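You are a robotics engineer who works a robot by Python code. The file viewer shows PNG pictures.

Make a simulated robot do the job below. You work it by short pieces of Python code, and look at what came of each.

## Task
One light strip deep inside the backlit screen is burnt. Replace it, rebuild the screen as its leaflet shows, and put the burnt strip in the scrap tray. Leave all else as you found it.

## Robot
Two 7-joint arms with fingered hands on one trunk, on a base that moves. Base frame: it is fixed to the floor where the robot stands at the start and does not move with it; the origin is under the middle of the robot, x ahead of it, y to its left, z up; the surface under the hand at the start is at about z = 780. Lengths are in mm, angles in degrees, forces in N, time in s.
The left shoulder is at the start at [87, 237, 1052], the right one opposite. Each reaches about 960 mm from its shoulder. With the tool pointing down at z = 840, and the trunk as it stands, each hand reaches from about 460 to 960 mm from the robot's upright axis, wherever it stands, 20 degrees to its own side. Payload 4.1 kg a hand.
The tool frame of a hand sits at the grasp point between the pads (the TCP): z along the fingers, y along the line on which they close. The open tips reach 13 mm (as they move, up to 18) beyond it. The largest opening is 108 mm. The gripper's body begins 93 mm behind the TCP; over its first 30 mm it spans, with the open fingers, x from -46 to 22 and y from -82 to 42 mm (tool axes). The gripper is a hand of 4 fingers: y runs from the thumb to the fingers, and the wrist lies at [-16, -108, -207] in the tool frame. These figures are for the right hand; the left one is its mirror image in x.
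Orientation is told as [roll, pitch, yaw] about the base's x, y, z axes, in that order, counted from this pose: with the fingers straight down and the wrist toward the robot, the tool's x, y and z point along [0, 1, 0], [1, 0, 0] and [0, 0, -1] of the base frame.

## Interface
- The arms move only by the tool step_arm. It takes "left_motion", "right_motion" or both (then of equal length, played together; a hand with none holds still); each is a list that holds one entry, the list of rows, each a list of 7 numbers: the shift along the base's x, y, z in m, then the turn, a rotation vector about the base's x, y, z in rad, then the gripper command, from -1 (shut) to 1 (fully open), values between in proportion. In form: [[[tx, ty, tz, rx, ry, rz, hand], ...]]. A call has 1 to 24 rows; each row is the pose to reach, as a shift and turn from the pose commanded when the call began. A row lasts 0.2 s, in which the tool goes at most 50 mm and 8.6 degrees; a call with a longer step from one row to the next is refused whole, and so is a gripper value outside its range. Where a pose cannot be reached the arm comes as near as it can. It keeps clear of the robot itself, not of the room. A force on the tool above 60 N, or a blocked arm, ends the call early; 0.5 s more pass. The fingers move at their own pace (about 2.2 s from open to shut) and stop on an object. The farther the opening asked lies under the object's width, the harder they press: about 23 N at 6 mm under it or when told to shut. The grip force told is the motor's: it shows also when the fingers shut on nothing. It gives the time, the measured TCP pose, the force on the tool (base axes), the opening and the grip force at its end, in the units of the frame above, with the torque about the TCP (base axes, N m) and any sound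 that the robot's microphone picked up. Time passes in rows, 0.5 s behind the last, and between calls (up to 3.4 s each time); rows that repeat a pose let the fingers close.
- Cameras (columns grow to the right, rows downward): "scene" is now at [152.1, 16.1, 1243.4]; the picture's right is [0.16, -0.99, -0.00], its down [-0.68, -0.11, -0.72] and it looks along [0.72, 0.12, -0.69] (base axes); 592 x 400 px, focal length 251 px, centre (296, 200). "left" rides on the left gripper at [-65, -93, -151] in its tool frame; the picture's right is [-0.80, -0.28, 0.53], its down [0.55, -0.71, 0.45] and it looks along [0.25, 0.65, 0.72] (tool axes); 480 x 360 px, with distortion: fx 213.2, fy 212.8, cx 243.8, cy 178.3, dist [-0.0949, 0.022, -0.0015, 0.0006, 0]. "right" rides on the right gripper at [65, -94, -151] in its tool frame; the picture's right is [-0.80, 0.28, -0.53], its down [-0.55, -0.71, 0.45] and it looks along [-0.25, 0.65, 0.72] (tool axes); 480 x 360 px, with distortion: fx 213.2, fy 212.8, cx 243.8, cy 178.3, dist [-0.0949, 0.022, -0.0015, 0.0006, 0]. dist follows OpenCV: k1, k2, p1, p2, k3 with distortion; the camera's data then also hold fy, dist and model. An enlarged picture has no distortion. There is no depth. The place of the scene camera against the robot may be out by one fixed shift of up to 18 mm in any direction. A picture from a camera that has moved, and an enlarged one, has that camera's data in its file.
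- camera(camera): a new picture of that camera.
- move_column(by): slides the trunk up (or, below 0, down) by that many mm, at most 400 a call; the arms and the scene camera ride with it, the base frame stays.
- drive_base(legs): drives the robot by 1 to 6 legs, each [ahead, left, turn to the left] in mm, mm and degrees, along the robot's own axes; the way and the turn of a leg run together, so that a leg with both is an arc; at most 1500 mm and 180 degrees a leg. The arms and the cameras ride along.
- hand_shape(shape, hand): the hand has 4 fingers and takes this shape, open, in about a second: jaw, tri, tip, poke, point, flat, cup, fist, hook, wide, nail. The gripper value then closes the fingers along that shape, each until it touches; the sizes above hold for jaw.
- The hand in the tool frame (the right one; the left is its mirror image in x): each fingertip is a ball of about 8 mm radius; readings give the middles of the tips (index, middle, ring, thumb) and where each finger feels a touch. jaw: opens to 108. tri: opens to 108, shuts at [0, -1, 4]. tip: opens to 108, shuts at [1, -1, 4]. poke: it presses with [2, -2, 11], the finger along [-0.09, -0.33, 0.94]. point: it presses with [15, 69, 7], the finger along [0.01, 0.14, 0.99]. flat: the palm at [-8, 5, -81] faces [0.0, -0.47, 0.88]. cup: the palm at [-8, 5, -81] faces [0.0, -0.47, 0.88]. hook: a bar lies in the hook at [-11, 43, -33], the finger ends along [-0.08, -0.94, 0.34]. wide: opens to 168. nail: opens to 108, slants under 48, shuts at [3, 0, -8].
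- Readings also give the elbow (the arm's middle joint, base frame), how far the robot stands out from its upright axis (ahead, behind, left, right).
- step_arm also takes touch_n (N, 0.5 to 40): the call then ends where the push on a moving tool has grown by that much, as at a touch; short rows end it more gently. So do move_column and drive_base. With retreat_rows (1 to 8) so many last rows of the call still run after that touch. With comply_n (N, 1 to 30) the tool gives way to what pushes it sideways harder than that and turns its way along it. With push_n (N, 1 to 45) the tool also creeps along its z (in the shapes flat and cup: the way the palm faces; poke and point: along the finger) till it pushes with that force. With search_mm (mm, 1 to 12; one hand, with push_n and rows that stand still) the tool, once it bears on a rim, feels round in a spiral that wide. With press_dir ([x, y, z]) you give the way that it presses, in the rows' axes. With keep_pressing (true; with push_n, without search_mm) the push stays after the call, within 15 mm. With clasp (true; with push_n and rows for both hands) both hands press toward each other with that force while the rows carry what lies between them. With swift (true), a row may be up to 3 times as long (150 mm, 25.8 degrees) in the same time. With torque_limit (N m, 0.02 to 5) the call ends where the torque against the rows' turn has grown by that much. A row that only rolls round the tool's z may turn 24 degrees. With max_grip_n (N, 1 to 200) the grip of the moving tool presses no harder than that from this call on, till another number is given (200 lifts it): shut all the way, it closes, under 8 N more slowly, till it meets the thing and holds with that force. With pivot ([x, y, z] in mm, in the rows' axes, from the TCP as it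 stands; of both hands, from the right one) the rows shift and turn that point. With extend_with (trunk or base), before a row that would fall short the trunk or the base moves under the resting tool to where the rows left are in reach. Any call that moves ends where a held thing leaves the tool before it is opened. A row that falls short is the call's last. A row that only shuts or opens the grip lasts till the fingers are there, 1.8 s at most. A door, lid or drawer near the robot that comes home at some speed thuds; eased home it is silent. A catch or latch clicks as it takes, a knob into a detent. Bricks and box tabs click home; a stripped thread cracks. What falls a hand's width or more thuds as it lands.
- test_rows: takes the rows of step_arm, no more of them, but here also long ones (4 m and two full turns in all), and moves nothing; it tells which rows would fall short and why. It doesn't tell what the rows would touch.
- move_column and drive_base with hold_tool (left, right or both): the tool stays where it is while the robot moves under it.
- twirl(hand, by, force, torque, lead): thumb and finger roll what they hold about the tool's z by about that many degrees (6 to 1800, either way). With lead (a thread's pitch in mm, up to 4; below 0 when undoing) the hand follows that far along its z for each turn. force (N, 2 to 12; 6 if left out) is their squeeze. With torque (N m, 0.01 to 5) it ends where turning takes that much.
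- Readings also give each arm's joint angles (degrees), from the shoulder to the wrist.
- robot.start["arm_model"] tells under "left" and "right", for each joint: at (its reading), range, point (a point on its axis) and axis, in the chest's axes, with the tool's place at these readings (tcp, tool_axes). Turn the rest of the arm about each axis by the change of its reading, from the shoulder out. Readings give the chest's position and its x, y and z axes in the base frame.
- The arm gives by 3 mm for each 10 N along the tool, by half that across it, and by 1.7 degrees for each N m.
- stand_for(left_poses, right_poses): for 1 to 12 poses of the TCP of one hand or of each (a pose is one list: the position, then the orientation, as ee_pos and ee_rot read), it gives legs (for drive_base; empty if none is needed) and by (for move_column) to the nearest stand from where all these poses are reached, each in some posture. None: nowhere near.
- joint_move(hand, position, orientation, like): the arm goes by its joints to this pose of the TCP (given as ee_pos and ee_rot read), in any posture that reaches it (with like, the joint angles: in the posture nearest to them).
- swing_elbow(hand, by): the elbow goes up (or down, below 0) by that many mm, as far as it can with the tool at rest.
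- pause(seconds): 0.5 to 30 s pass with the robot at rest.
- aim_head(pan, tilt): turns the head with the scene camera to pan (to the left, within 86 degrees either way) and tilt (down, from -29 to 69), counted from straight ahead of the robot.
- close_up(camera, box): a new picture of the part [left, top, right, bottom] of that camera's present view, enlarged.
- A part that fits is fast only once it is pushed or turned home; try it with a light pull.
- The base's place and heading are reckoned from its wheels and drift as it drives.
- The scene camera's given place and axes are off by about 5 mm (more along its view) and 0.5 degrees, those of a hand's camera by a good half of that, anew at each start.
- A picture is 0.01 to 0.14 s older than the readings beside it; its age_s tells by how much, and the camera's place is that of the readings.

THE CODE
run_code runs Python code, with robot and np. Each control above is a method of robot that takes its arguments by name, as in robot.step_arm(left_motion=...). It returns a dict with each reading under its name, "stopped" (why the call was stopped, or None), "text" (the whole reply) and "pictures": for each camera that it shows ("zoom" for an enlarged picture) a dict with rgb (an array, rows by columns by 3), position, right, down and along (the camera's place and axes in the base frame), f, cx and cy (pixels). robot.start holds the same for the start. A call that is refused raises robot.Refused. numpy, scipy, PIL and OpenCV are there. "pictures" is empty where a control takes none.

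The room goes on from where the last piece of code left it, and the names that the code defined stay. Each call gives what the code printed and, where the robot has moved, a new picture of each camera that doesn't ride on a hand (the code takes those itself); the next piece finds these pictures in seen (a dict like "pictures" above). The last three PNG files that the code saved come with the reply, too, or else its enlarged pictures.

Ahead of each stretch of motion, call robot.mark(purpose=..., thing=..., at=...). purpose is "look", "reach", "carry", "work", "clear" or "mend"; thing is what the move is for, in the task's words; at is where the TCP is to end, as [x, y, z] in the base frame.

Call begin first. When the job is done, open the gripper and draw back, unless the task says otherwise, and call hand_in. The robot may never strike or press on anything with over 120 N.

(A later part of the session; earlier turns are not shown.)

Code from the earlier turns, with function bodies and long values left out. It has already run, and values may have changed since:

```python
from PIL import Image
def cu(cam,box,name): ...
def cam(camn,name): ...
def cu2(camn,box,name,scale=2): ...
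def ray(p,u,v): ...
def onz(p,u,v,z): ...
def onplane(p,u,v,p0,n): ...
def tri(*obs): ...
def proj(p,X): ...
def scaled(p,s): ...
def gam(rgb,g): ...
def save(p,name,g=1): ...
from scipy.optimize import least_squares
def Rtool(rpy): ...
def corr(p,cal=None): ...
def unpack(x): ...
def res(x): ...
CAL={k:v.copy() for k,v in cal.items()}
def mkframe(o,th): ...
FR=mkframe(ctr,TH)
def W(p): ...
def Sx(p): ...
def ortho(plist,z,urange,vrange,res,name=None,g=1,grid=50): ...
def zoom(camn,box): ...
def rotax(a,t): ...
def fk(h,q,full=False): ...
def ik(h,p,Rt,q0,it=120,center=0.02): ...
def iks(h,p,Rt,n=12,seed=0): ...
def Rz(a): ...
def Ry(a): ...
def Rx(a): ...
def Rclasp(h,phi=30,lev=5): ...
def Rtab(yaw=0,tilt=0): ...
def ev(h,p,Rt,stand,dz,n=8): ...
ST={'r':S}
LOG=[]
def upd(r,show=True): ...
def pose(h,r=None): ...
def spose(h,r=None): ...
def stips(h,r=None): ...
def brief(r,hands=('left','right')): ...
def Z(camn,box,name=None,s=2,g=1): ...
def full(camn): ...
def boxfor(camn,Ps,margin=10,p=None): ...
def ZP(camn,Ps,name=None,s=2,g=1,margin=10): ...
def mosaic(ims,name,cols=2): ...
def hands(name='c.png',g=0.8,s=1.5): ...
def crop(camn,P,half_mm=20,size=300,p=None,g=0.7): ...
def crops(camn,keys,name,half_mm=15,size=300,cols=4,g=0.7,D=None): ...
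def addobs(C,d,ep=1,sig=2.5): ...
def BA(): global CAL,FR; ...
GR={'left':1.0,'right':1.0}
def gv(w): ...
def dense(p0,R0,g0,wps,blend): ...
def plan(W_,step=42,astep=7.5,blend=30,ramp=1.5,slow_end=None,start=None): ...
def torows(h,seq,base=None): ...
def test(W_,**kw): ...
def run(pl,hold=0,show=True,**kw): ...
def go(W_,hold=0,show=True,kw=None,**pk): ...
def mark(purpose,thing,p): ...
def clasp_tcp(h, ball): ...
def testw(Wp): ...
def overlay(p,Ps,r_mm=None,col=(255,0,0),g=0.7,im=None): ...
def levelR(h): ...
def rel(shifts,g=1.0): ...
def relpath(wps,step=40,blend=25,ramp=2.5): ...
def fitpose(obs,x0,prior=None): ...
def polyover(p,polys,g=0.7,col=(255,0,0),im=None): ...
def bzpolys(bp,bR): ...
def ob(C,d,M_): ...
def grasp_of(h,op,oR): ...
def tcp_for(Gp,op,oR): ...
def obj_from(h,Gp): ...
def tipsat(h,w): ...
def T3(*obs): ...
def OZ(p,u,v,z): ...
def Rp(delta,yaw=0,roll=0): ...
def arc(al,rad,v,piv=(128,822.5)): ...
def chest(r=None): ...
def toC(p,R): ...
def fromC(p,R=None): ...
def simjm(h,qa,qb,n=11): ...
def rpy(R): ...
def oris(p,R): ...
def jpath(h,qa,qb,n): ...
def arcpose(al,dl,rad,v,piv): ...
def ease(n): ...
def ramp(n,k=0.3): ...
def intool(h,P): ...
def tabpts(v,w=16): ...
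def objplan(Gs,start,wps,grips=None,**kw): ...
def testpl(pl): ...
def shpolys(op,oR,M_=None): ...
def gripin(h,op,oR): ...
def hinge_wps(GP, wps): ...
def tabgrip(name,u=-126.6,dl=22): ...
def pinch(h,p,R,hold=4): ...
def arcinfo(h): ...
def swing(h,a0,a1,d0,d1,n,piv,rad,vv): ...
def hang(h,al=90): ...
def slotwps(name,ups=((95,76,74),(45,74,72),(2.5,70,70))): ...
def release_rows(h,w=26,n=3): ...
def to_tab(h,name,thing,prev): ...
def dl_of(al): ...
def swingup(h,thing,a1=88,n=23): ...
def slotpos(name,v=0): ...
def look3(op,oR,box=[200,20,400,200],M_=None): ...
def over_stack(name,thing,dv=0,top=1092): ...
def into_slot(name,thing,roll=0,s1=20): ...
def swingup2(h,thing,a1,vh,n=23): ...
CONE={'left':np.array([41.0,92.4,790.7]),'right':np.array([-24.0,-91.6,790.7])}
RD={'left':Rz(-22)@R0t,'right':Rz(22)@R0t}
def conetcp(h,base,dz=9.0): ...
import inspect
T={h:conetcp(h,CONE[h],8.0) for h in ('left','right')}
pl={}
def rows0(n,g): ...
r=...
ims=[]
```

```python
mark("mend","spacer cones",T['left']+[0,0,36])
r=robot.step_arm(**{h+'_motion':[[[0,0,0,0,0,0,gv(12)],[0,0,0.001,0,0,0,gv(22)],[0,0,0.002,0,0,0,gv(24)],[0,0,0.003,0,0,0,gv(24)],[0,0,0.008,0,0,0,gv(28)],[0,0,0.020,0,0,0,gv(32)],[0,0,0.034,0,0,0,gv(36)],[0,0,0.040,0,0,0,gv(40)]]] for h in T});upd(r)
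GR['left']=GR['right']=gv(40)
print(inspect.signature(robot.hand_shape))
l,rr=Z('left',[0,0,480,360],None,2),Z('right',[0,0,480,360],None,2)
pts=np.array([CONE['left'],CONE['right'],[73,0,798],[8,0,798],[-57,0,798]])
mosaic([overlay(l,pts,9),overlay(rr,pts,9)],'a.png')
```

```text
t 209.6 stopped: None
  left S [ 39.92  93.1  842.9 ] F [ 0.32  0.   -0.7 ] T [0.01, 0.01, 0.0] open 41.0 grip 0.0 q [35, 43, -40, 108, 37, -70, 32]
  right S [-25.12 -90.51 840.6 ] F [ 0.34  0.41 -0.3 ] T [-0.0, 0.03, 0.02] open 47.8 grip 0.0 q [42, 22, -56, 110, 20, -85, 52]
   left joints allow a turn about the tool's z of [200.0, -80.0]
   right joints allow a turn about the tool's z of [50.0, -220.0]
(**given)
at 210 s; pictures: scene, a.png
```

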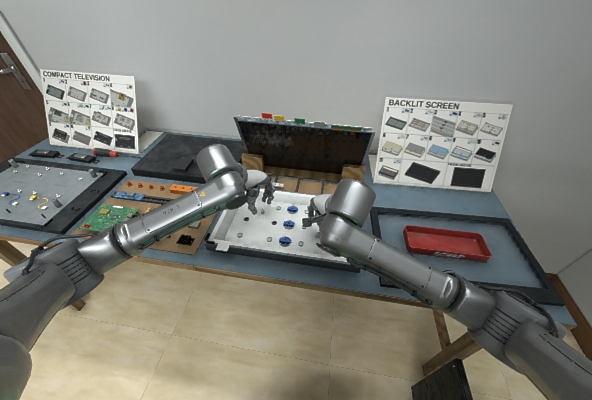

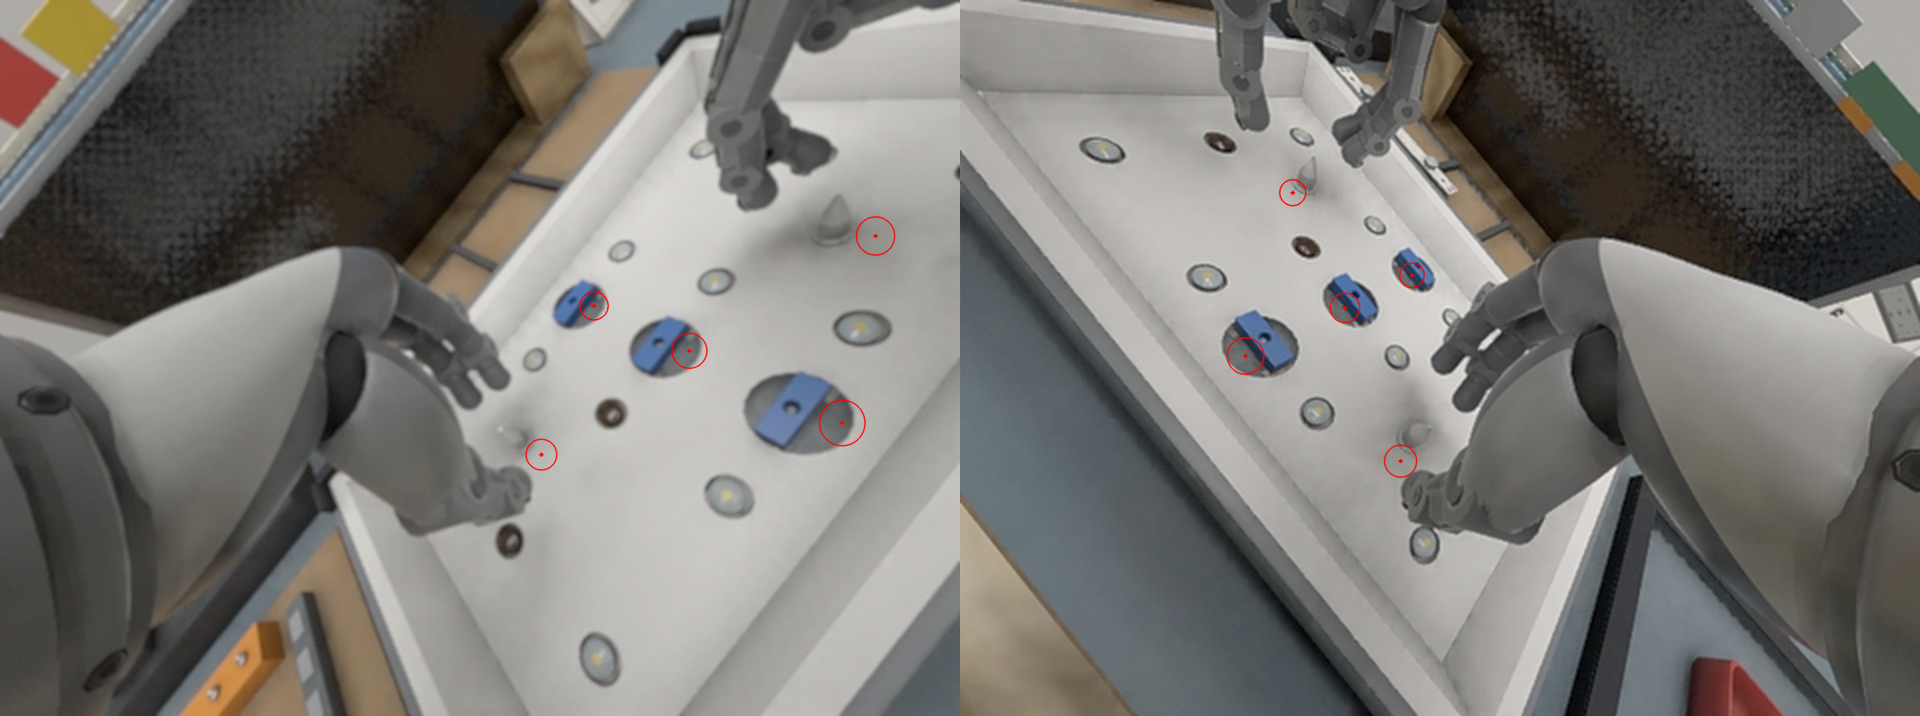

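```python
sp=[zoom('scene',b) for b in ([190,170,290,240],[280,170,380,240],[190,215,290,285],[280,215,380,285])]
o=ortho(sp,815,(-170,280),(-260,260),0.45,'a.png',g=0.8)
o=ortho([Z('left',[140,40,480,360],None,1)],790.7,(-130,180),(-220,220),0.45,None,g=0.9)
o2=ortho([Z('right',[0,30,340,340],None,1)],790.7,(-130,180),(-220,220),0.45,None,g=0.9)
mosaic([o,o2],'b.png')
```

```text
at 210 s; pictures: a.png, b.png
```

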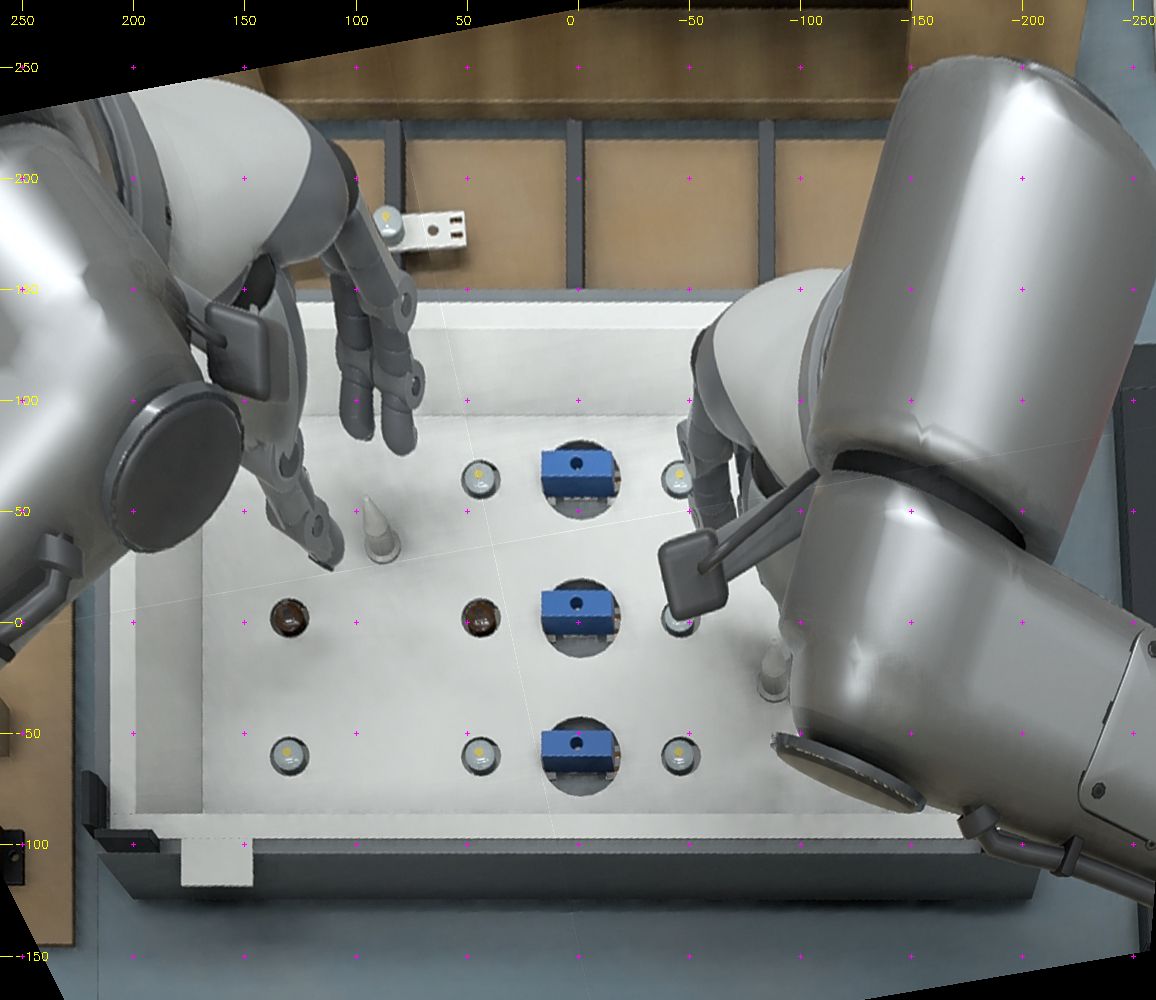

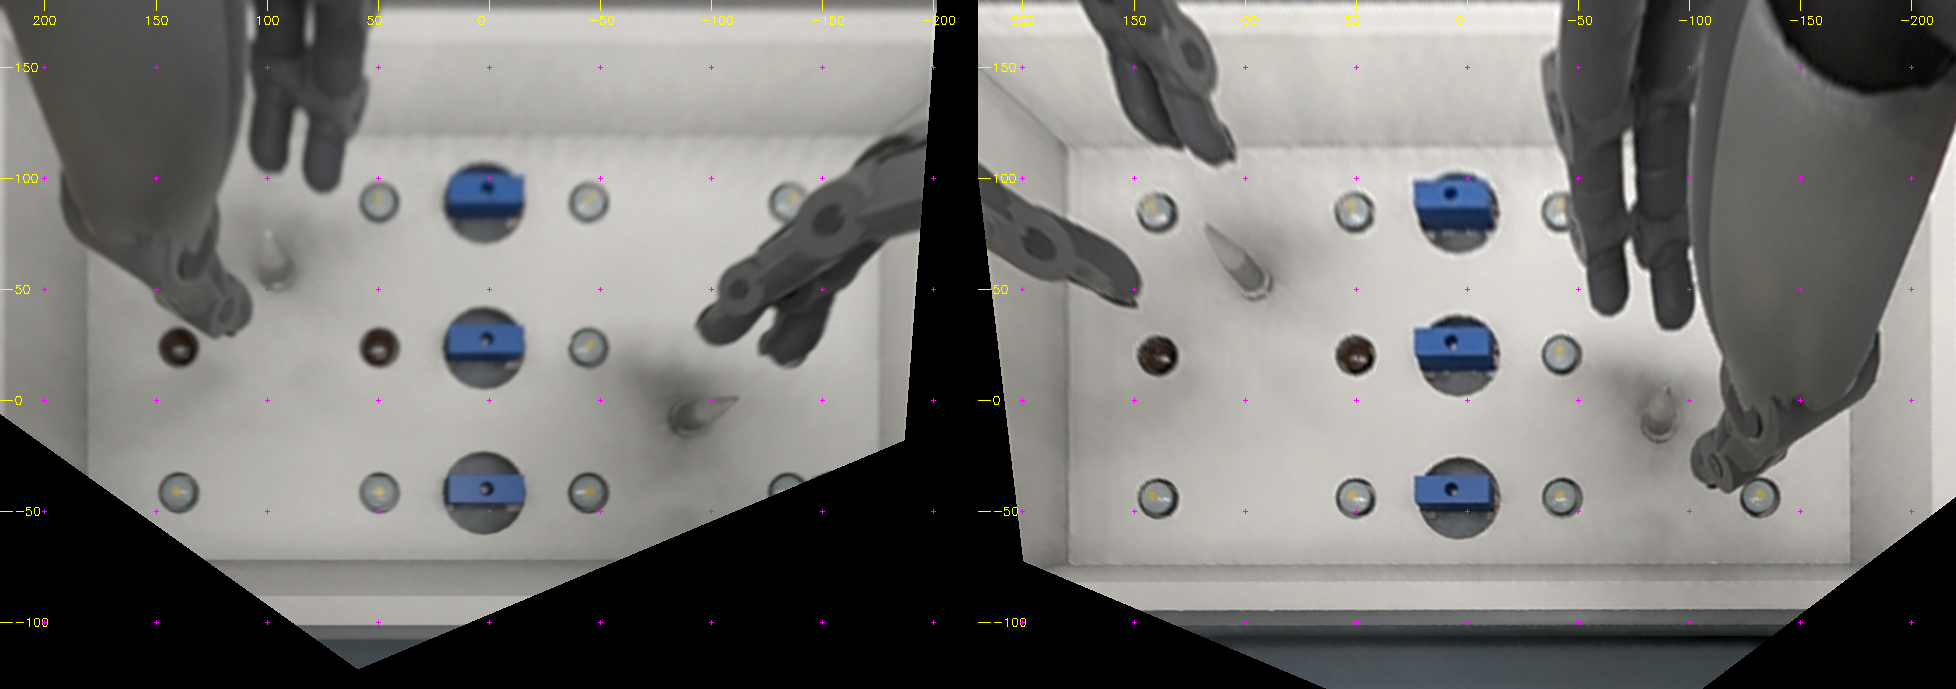

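```python
from scipy import ndimage as ndi
def ringfit(p,c0,z,r0,half=16,res=0.1,dark_inside=True):
    o=ortho([p],z,(c0[0]-half,c0[0]+half),(c0[1]-half,c0[1]+half),res,None,grid=0).astype(float).mean(2)
    o=ndi.gaussian_filter(o,2);c=np.array([half/res,half/res])
    for it in range(3):
        pts=[]
        for a in np.linspace(0,2*np.pi,48,endpoint=False):
            rs=np.arange((r0-(3.5 if it==0 else 1.5))/res,(r0+(3.5 if it==0 else 1.5))/res,0.5);d=np.array([np.sin(a),np.cos(a)])
            pr=ndi.map_coordinates(o,(c[:,None]+d[:,None]*rs),order=1);g=np.gradient(pr)*(1 if dark_inside else -1)
            pts.append(c+d*rs[np.argmax(g)])
        pts=np.array(pts);s=least_squares(lambda x:np.linalg.norm(pts-x[:2],axis=1)-x[2],np.r_[c,r0/res],loss='soft_l1');c=s.x[:2]
    return np.array([c0[0]+half-c[0]*res,c0[1]+half-c[1]*res]),s.x[2]*res,np.median(np.abs(s.fun))*res
for cam in ('scene','left','right'):
    print(cam)
    for (u,v) in [(23,139),(23,49),(-42,139),(-42,49),(-42,-45),(88,49)]:
        pp=ZP(cam,[[u-16,v-16,790.7],[u+16,v+16,790.7],[u-16,v+16,790.7],[u+16,v-16,790.7]],None,1,margin=2)
        print((u,v),ringfit(pp,(u,v),790.7,9))
pp=ZP('scene',[[199,70,795],[150,0,795],[240,100,795]],None,2,margin=10)
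Image.fromarray(overlay(pp,np.array([[199.1,70.4,795.2],[190.7,199.7,795.2]]),2.5)).save('a.png')
print(Sx(corr(pp)['position']))
```

```text
scene
(23, 139) (array([ 22.44, 139.07]), np.float64(9.369837752962002), np.float64(0.035432580577780474))
(23, 49) (array([22.5 , 49.28]), np.float64(9.358447150859403), np.float64(0.037565384717245826))
(-42, 139) (array([-42.43, 139.04]), np.float64(9.376054030760088), np.float64(0.03297638727379209))
(-42, 49) (array([-42.42,  49.26]), np.float64(9.378103320162573), np.float64(0.032201555970257804))
(-42, -45) (array([-42.37, -44.51]), np.float64(9.372810324704504), np.float64(0.030102572100397396))
(88, 49) (array([87.37, 49.27]), np.float64(9.368733746363379), np.float64(0.03251537339371637))
left
(23, 139) (array([ 23.09, 139.77]), np.float64(9.385136378078213), np.float64(0.028145170829597534))
(23, 49) (array([23.05, 49.72]), np.float64(9.40214383518836), np.float64(0.043317992742727546))
(-42, 139) (array([-42.  , 139.73]), np.float64(9.41306501858915), np.float64(0.01613196348143191))
(-42, 49) (array([-41.97,  49.72]), np.float64(9.41633543398801), np.float64(0.022644473470104034))
(-42, -45) (array([-41.99, -44.26]), np.float64(9.378890473050076), np.float64(0.02616338723965015))
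(88, 49) (array([88.14, 49.7 ]), np.float64(9.388266744284975), np.float64(0.03096296444103004))
right
(23, 139) (array([ 20.1 , 138.54]), np.float64(9.295227065010758), np.float64(0.006737986381099859))
(23, 49) (array([20.23, 49.54]), np.float64(9.312768407626223), np.float64(0.01733836091772929))
(-42, 139) (array([-44.17, 138.56]), np.float64(9.28371982951158), np.float64(0.0313122761806973))
(-42, 49) (array([-43.99,  49.56]), np.float64(9.306567853804623), np.float64(0.04343215641176528))
(-42, -45) (array([-43.98, -43.42]), np.float64(9.309664640727169), np.float64(0.017178240351942976))
(88, 49) (array([84.54, 49.66]), np.float64(9.309942658422449), np.float64(0.03854542848447054))
[-479.64  -90.15 1382.32]
at 210 s; pictures: a.png
```

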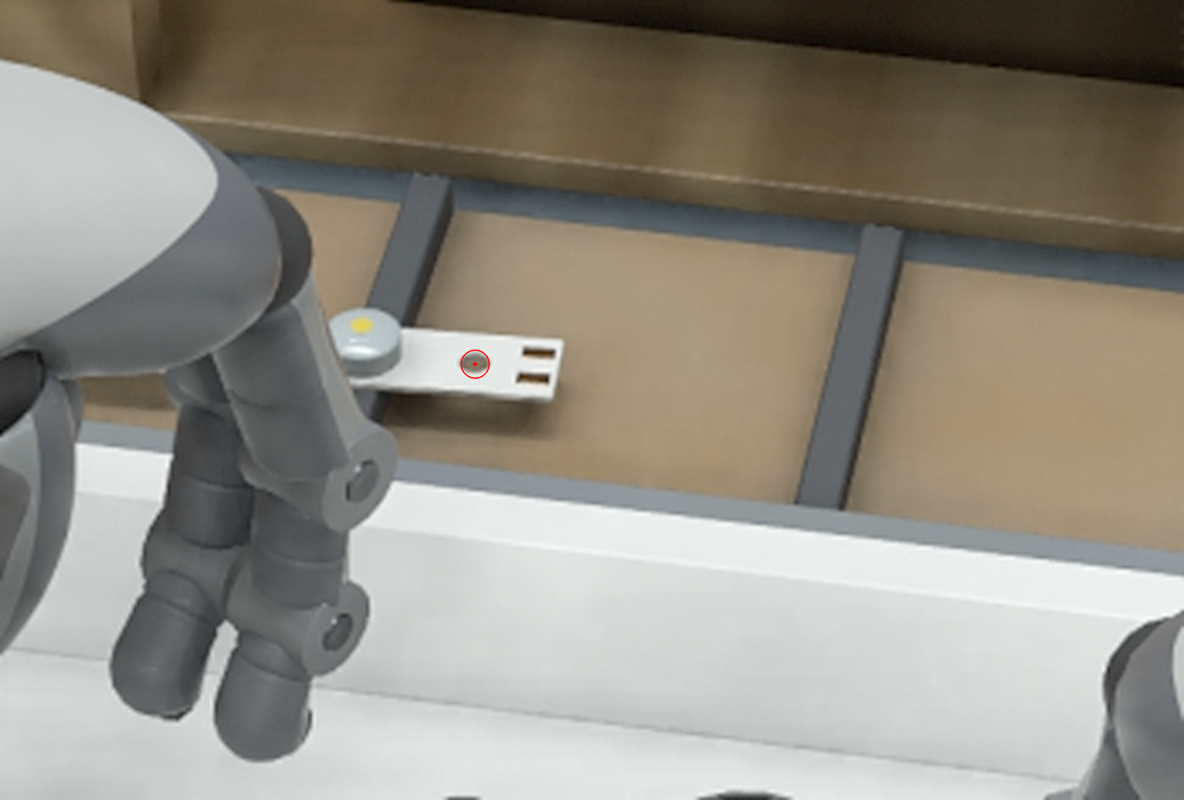

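```python
TO=np.array([14.7,2.5,0]);FLOOR=789.4
CONE={'left':np.array([55.7,94.8,FLOOR]),'right':np.array([-9.6,-89.3,FLOOR])}
CGt={'left':np.array([-1,-1,0.]),'right':np.array([1,-1,0.])}
T={h:np.r_[(CONE[h]-RD[h]@CGt[h])[:2],802.3] for h in CONE}
mark("mend","spacer cones",T['left'])
for h in T:
    r=robot.hand_shape(shape='tip',hand=h);upd(r,False);GR[h]=1.0
print(r['left_fingertips'],r['right_fingertips'],r['left_opening'])
pl={}
for h in T:
    p,R=spose(h);e=T[h]+[0,0,22]
    pl[h]=[(p+(e-p)*s,RD[h],gv(w)) for s,w in zip([0.1,0.25,0.4,0.55,0.7,0.82,0.92,1,1],[96,85,74,63,52,41,32,26,26])]
r=run(pl,hold=0)
for h in T: print(r[h+'_fingertips'],stips(h)[[0,3]])
ims=[]
for h in T:
    a=ZP(h,[CONE[h],CONE[h]+[0,0,40]],None,2.0,margin=45);im=overlay(a,stips(h)[[0,3]],8);ims.append(overlay(a,[CONE[h]+[0,0,1.5]],9,col=(0,255,0),im=im))
mosaic(ims,'a.png')
```

```text
[[0.4, 61.0, 2.5], [9.4, -4.1, -51.0], [26.9, -7.6, -59.6], [6.7, -61.0, 1.6]] [[0.4, 57.6, 4.3], [-9.7, -3.1, -49.6], [-27.1, -8.1, -60.3], [-5.7, -58.5, 2.5]] 98.7
t 213.9 stopped: None
  left S [ 57.03  93.68 823.6 ] F [ 0.19 -0.38  0.3 ] T [-0.02, -0.0, -0.03] open 27.0 grip 0.0 q [36, 41, -40, 103, 37, -67, 30]
  right S [ -8.69 -89.08 824.7 ] F [-0.29  0.72  0.8 ] T [-0.02, 0.02, -0.03] open 25.6 grip 0.0 q [43, 21, -56, 105, 20, -81, 51]
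   left joints allow a turn about the tool's z of [190.0, -120.0]
   right joints allow a turn about the tool's z of [60.0, -220.0]
   err left [ 0.02 -1.67 -0.7 ] [-0.09, 0.04, 0.04]
   err right [-0.39  0.78  0.4 ] [0.0, 0.0, -0.06]
[[-1.4, 15.1, 3.0], [9.2, -4.0, -51.4], [26.9, -7.6, -59.6], [0.9, -18.9, 2.2]] [[ 70.5   86.73 820.6 ]
 [ 39.83 101.58 821.4 ]]
[[1.0, 19.8, 3.8], [-9.3, -3.9, -51.0], [-27.1, -8.1, -60.3], [-1.1, -19.7, 3.2]] [[  9.31 -80.75 820.9 ]
 [-26.55 -97.46 821.5 ]]
at 214 s; pictures: scene, a.png
```

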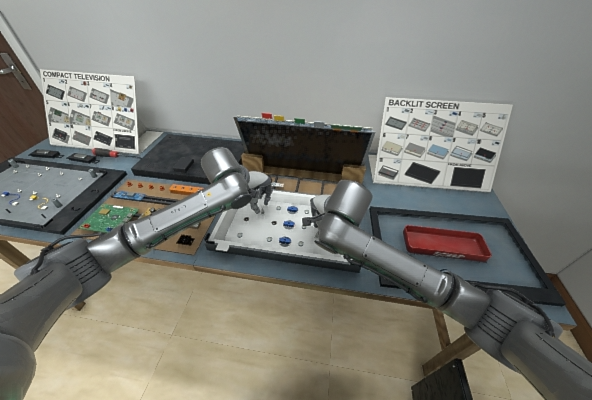

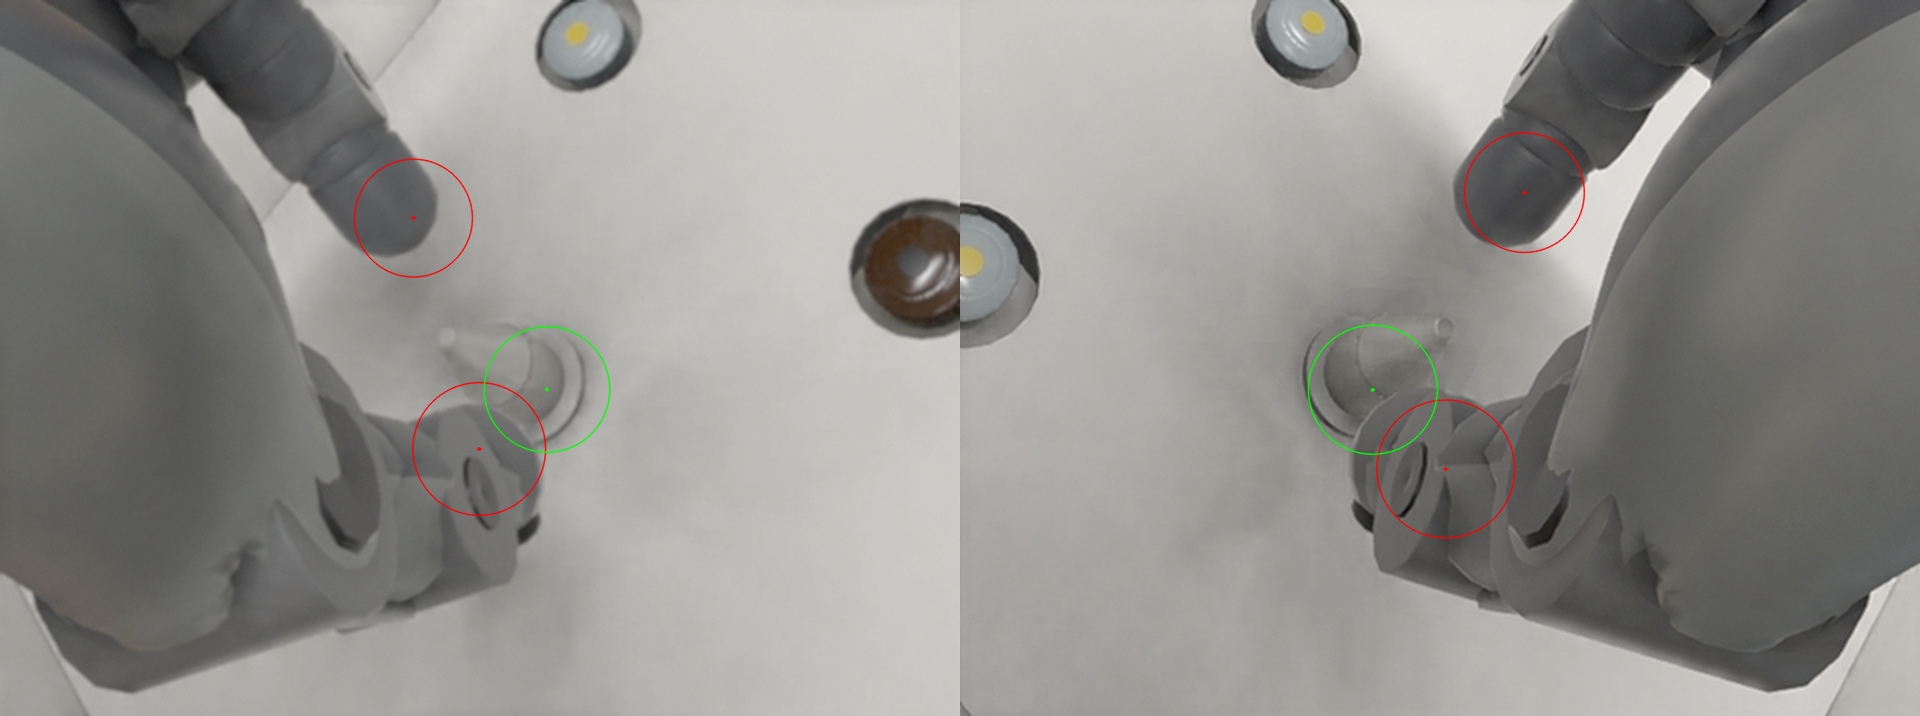

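```python
def trayfit(cam,pts,z=FLOOR,r0=9.4,verbose=True,fixz=False):
    obs=[]
    for (u,v) in pts:
        c=np.array([u,v])+TO[:2]
        pp=ZP(cam,[[c[0]+a,c[1]+b,z] for a in(-16,16) for b in (-16,16)],None,1,margin=2)
        m,rad,e=ringfit(pp,c,z,r0)
        if verbose: print('  ',(u,v),m-c,round(rad,2),round(e,2))
        if e<0.12 and abs(rad-r0)<0.5: obs.append((c,m,Sx(corr(pp)['position'])))
    def f(x):
        out=[]
        for c,m,C in obs:
            X=np.r_[c+x[:2]+np.radians(x[3])*np.array([-(c[1]-TO[1]),c[0]-TO[0]]),z+x[2]];s=(z-C[2])/(X[2]-C[2]);out+=list(C[:2]+(X[:2]-C[:2])*s-m)
        return np.array(out)
    s=least_squares(f,np.zeros(4));print(cam,'du dv dz yaw',s.x,'res',np.abs(s.fun).max().round(2));return s.x
xl=trayfit('left',[(8,47),(73,47),(-57,47),(-57,137),(8,-47),(-57,-47),(73,-47)])
xr=trayfit('right',[(8,-47),(-57,-47),(8,47),(-57,47),(73,47),(-57,137)])
xs=trayfit('scene',[(8,47),(73,47),(-57,47),(-57,137),(8,137),(-57,-47)])
```

```text
(8, 47) [2.12 0.19] 9.48 0.03
   (73, 47) [2.81 0.22] 9.49 0.02
   (-57, 47) [1.47 0.16] 9.49 0.03
   (-57, 137) [ 2.86 -0.08] 8.14 0.3
   (8, -47) [ 2.16 -0.77] 9.49 0.04
   (-57, -47) [ 1.54 -0.71] 9.48 0.03
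   (73, -47) [ 2.93 -0.81] 9.5 0.04
left du dv dz yaw [1.37 0.41 1.9  0.02] res 0.08
   (8, -47) [-0.94  1.42] 9.35 0.05
   (-57, -47) [-0.57  1.28] 9.38 0.03
   (8, 47) [-1.06  0.91] 9.36 0.03
   (-57, 47) [-0.68  0.9 ] 9.37 0.03
   (73, 47) [-1.49  0.96] 9.35 0.03
   (-57, 137) [-0.82  0.57] 9.37 0.03
right du dv dz yaw [-0.34  1.5  -0.88  0.06] res 0.13
   (8, 47) [1.01 0.16] 9.38 0.03
   (73, 47) [1.08 0.16] 9.4 0.05
   (-57, 47) [0.97 0.14] 9.38 0.03
   (-57, 137) [0.98 0.12] 9.39 0.04
   (8, 137) [0.99 0.14] 9.39 0.04
   (-57, -47) [1.03 0.16] 9.4 0.05
scene du dv dz yaw [0.97 0.14 0.06 0.01] res 0.06
at 214 s; pictures: 556_zoom.png, 558_zoom.png, 560_zoom.png
```

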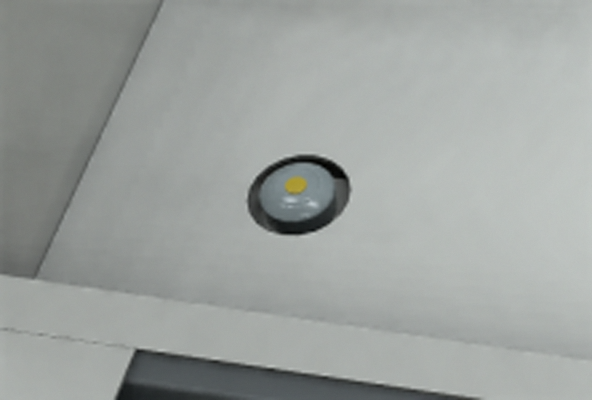

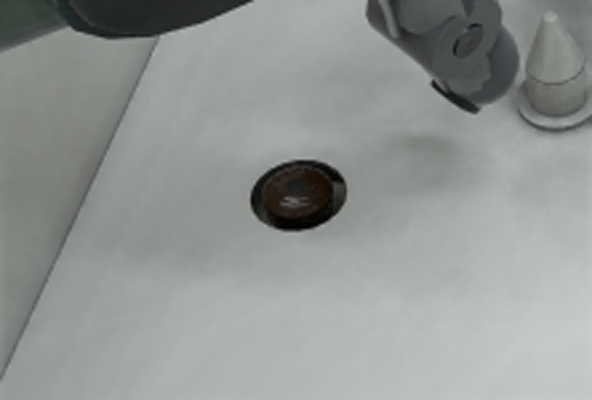

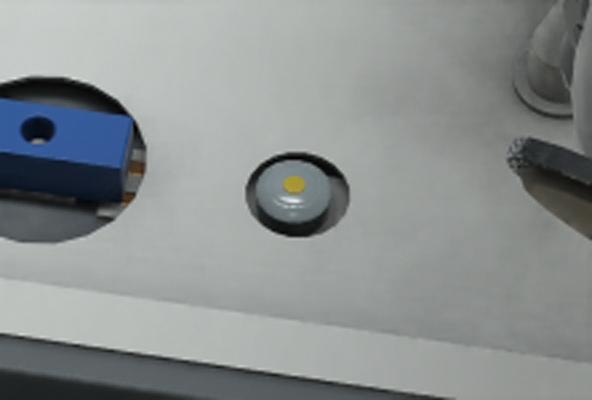

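```python
TO=np.array([15.7,2.6,0])
CONE={'left':np.array([56.4,94.8,FLOOR]),'right':np.array([-9.4,-88.8,FLOOR])}
CGt={'left':np.array([-0.6,-0.6,0.]),'right':np.array([0.6,-0.6,0.])}
T={h:np.r_[(CONE[h]-RD[h]@CGt[h])[:2],802.4] for h in CONE}
pl={}
for h in T:
    p,R=spose(h)
    pl[h]=[(np.r_[(p+(T[h]-p)*min(1,2*s))[:2],p[2]+(T[h][2]-p[2])*s],RD[h],gv(21)) for s in (0.2,0.5,0.75,0.92,1,1)]
r=run(pl,hold=0)
for h in T: print(r[h+'_fingertips'],stips(h)[[0,3]])
def conelook():
    ims=[]
    for cam,h in (('left','left'),('right','right'),('right','left'),('left','right'),('scene','left'),('scene','right')):
        o=crop(cam,CONE[h]+[0,0,12],30,520);ims.append(gam(o['rgb'],0.7))
    mosaic(ims,'a.png',3)
conelook()
```

```text
t 215.6 stopped: None
  left S [ 56.56  95.82 802.5 ] F [-0.02  1.58  3.2 ] T [0.02, 0.08, 0.0] open 21.3 grip 0.0 q [34, 40, -41, 101, 36, -65, 29]
  right S [ -8.05 -89.07 803.8 ] F [1.13 0.9  1.1 ] T [0.01, -0.03, 0.0] open 20.7 grip 0.1 q [41, 21, -57, 103, 18, -78, 51]
   left_touch [None, None, None, [-3.5, -23.1, 13.1]]
   right_touch [[2.7, 22.0, 13.6], None, None, None]
   left joints allow a turn about the tool's z of [140.0, -120.0]
   right joints allow a turn about the tool's z of [70.0, -210.0]
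   err left [-0.62  0.69  0.1 ] [-0.09, 0.04, 0.04]
   err right [0.57 0.06 1.4 ] [0.0, 0.0, -0.06]
[[0.8, 16.4, 3.3], [9.0, -3.7, -51.2], [26.9, -7.8, -58.5], [1.7, -19.3, 2.7]] [[ 72.07  90.43 799.2 ]
 [ 39.3  104.61 799.8 ]]
[[0.0, 19.7, 5.0], [-9.3, -3.9, -51.0], [-27.1, -7.7, -59.0], [-0.7, -18.6, 3.2]] [[ 10.22 -81.71 798.8 ]
 [-25.04 -96.67 800.6 ]]
at 216 s; pictures: scene, a.png
```

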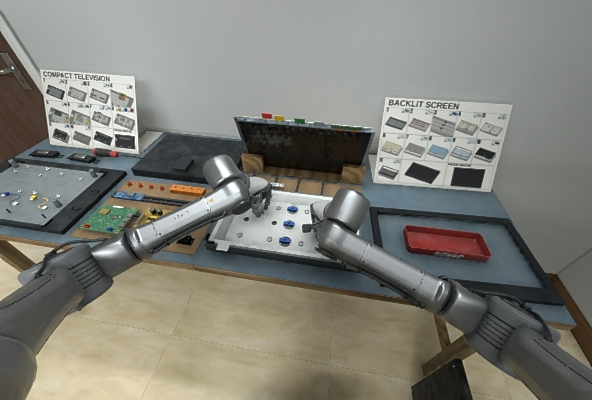

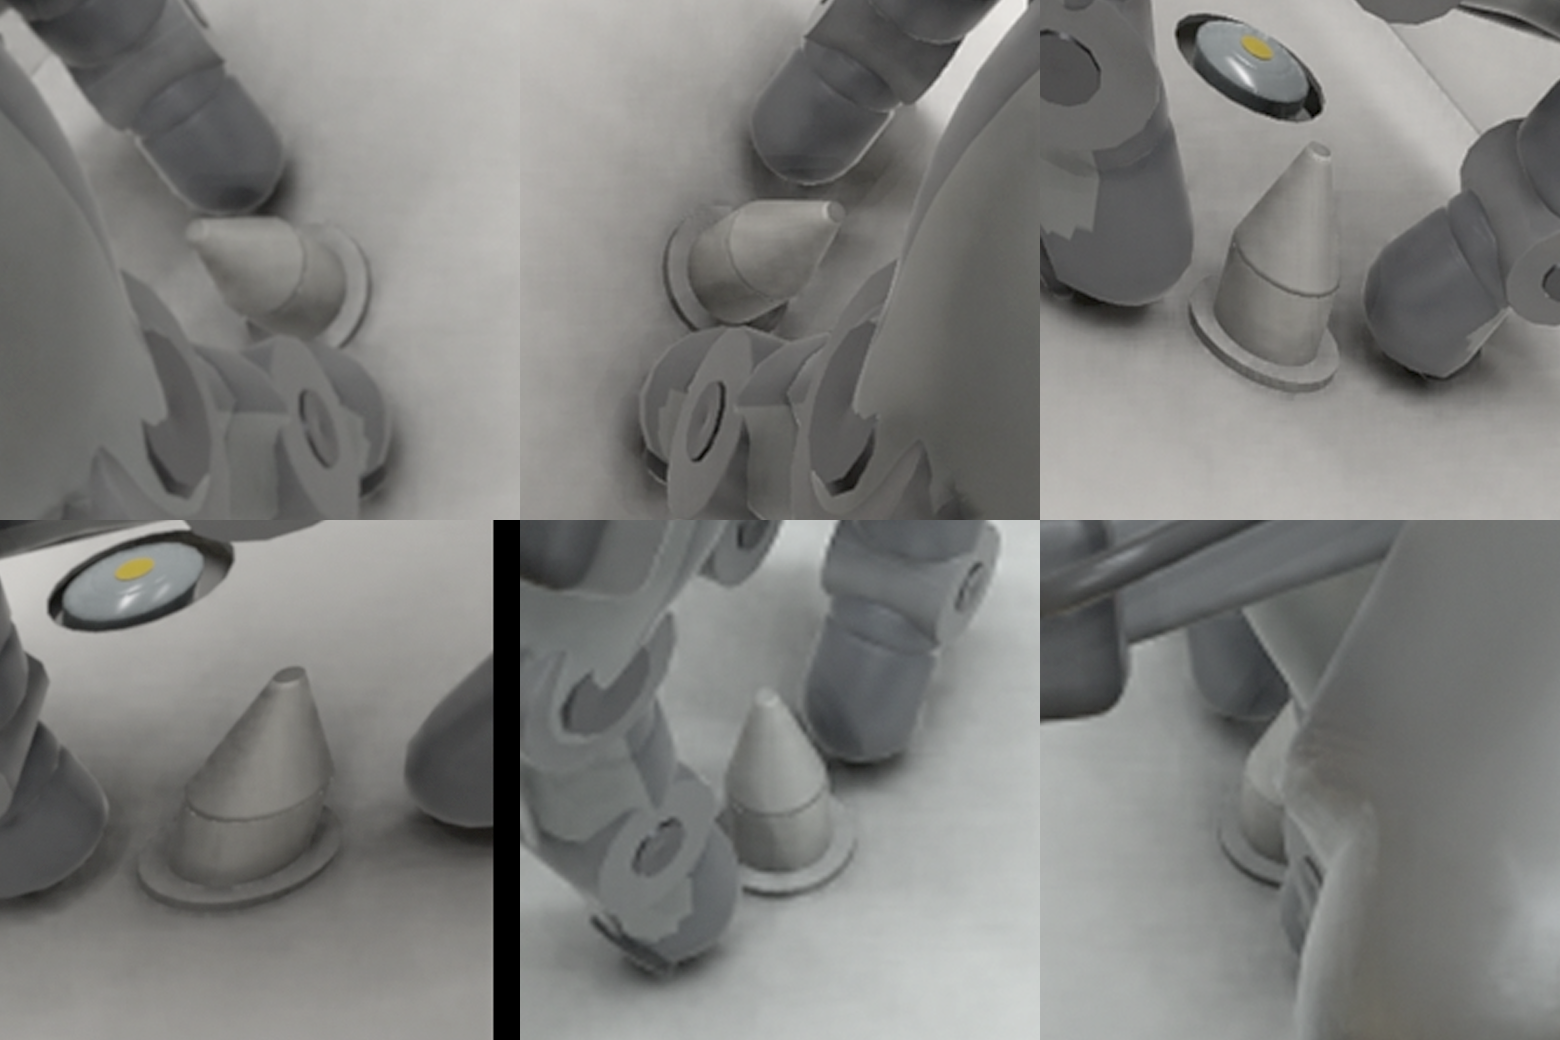

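```python
def relrows(d,gs): return [[[float(x) for x in np.r_[FR['R']@np.array(d,float)/1000,0,0,0,g]] for g in gs]]
r=robot.step_arm(left_motion=relrows([-0.3,-1.6,0],[gv(21),-1,-1,-1,-1]),right_motion=relrows([-1.3,0.3,-0.5],[gv(21),-1,-1,-1,-1]),max_grip_n=14);upd(r);GR['left']=GR['right']=-1.0
for h in T: print(r[h+'_fingertips'],r.get(h+'_touch'),stips(h)[[0,3]])
conelook()
```

```text
t 217.1 stopped: None
  left S [ 55.57  93.73 803.1 ] F [-1.05  0.65  2.9 ] T [-0.02, -0.02, 0.03] open 5.2 grip 14.0 q [34, 40, -41, 101, 36, -65, 30]
  right S [ -9.04 -88.54 803.4 ] F [0.54 0.04 0.  ] T [-0.0, -0.01, -0.02] open 9.9 grip 12.0 q [41, 21, -57, 103, 18, -78, 51]
   left_mean force [-0.77, 0.2, 3.79]
   left_touch [[-3.3, 6.2, 5.7], None, None, [0.1, -6.9, 4.1]]
   right_mean force [0.05, 0.34, 0.91]
   right_touch [[2.5, 5.9, 3.4], None, None, [-0.7, -6.2, 3.2]]
   left joints allow a turn about the tool's z of [140.0, -120.0]
   right joints allow a turn about the tool's z of [70.0, -210.0]
[[-2.5, 9.8, 4.8], [9.2, -3.2, -54.3], [26.0, -6.5, -63.2], [0.6, -11.9, 3.4]] [[-3.3, 6.2, 5.7], None, None, [0.1, -6.9, 4.1]] [[ 63.74  87.75 798.32]
 [ 44.75  98.71 799.68]]
[[4.0, 9.9, 4.1], [-8.9, -3.1, -55.3], [-26.5, -7.0, -63.8], [0.5, -11.2, 2.8]] [[2.5, 5.9, 3.4], None, None, [-0.7, -6.2, 3.2]] [[ -1.34 -81.15 799.3 ]
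 [-19.62 -92.24 800.6 ]]
at 217 s; pictures: scene, a.png
```

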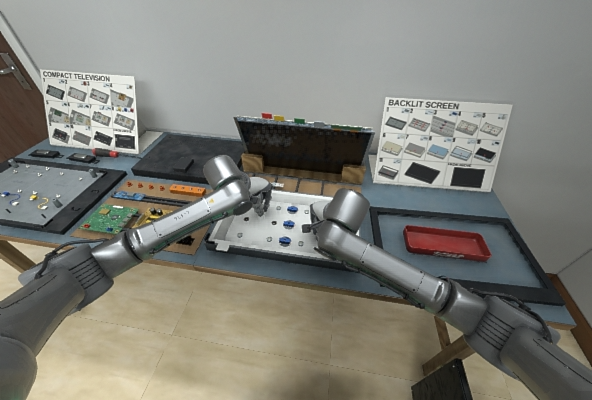

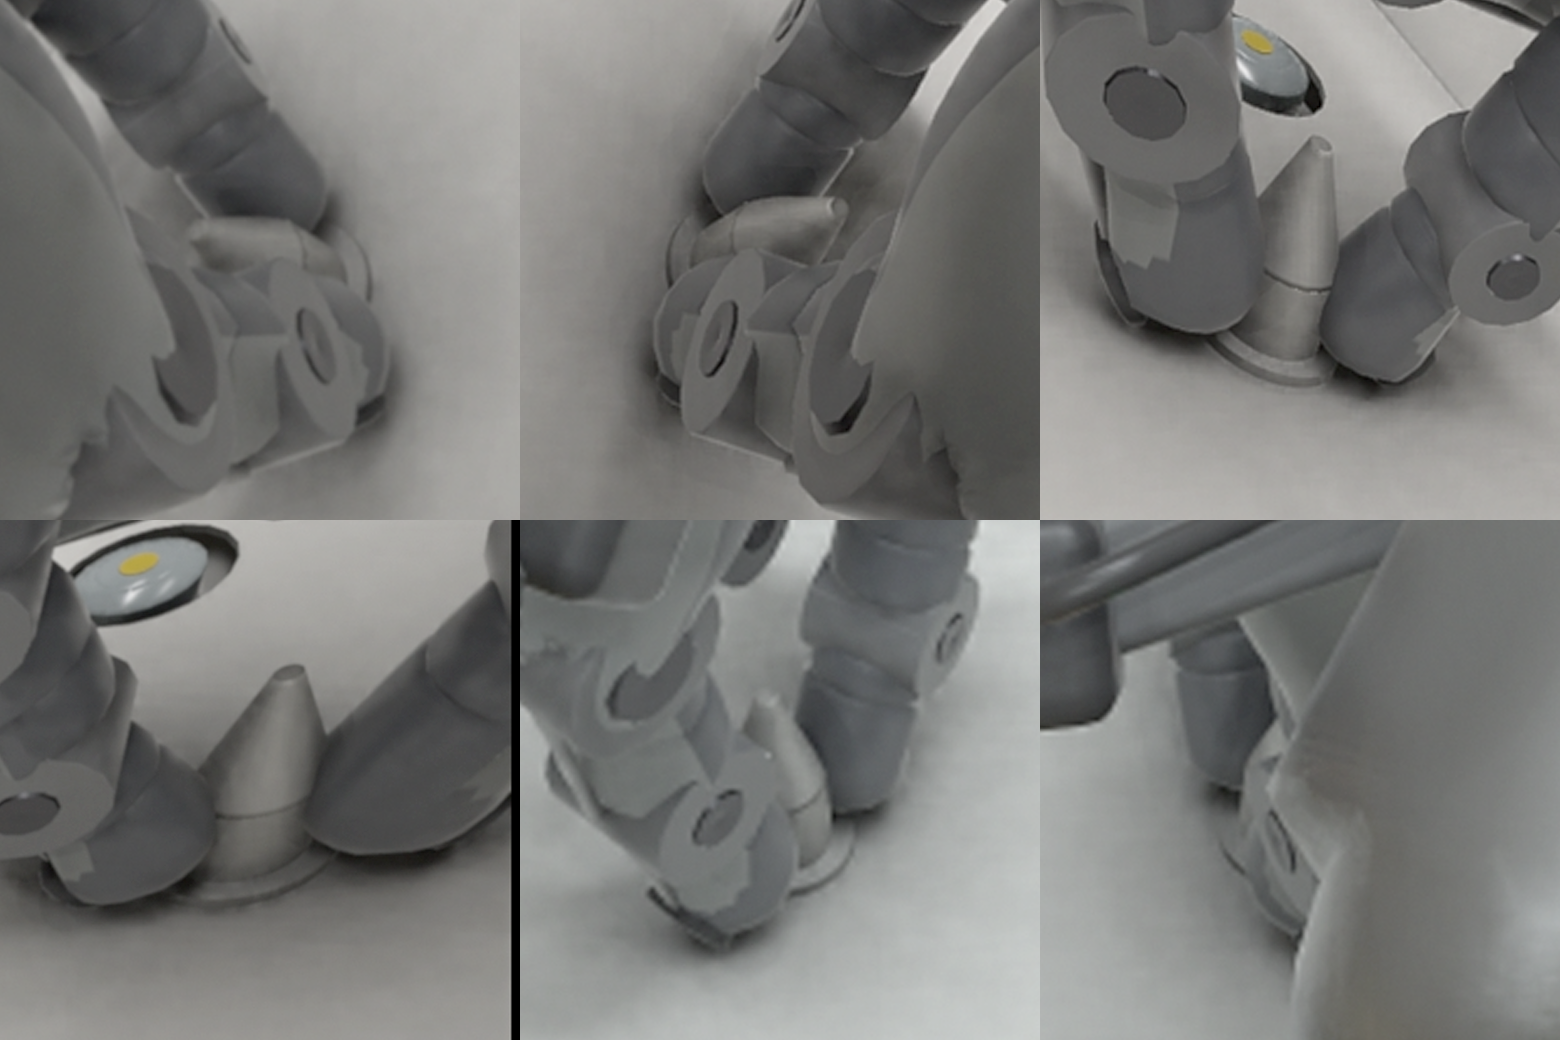

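```python
CONEGRIP={h:spose(h) for h in T}
mark("work","spacer cones",CONEGRIP['left'][0]+[0,0,20])
r=robot.step_arm(left_motion=rel([[0,0,1.5],[0,0,3]],-1),max_grip_n=18);upd(r)
for h in T: print(r[h+'_fingertips'],r.get(h+'_touch'),stips(h)[[0,3]])
conelook()
```

```text
t 218.0 stopped: None
  left S [ 54.97  93.5  803.5 ] F [-0.27 -1.17 -0.8 ] T [-0.03, 0.02, 0.03] open 4.9 grip 12.7 q [34, 40, -41, 102, 36, -65, 30]
  right S [ -9.01 -88.45 803.8 ] F [0.33 1.36 0.6 ] T [0.05, -0.05, -0.01] open 7.8 grip 11.5 q [41, 21, -57, 103, 18, -78, 51]
   left_touch [[-1.2, 6.6, 5.7], None, None, [-0.1, -6.1, 2.9]]
   right_touch [[2.6, 8.3, 4.6], None, None, [-0.7, -5.9, 3.3]]
   left joints allow a turn about the tool's z of [190.0, -120.0]
[[-2.4, 10.4, 4.2], [9.0, -3.4, -61.6], [26.7, -5.8, -71.5], [-0.9, -11.3, 3.3]] [[-1.2, 6.6, 5.7], None, None, [-0.1, -6.1, 2.9]] [[ 63.71  87.37 799.31]
 [ 44.15  96.88 800.2 ]]
[[3.3, 10.4, 3.0], [-8.6, -2.5, -63.0], [-27.3, -4.2, -70.0], [0.5, -11.2, 2.8]] [[2.6, 8.3, 4.6], None, None, [-0.7, -5.9, 3.3]] [[ -0.59 -81.5  800.8 ]
 [-19.58 -92.17 801.  ]]
at 218 s; pictures: scene, a.png
```

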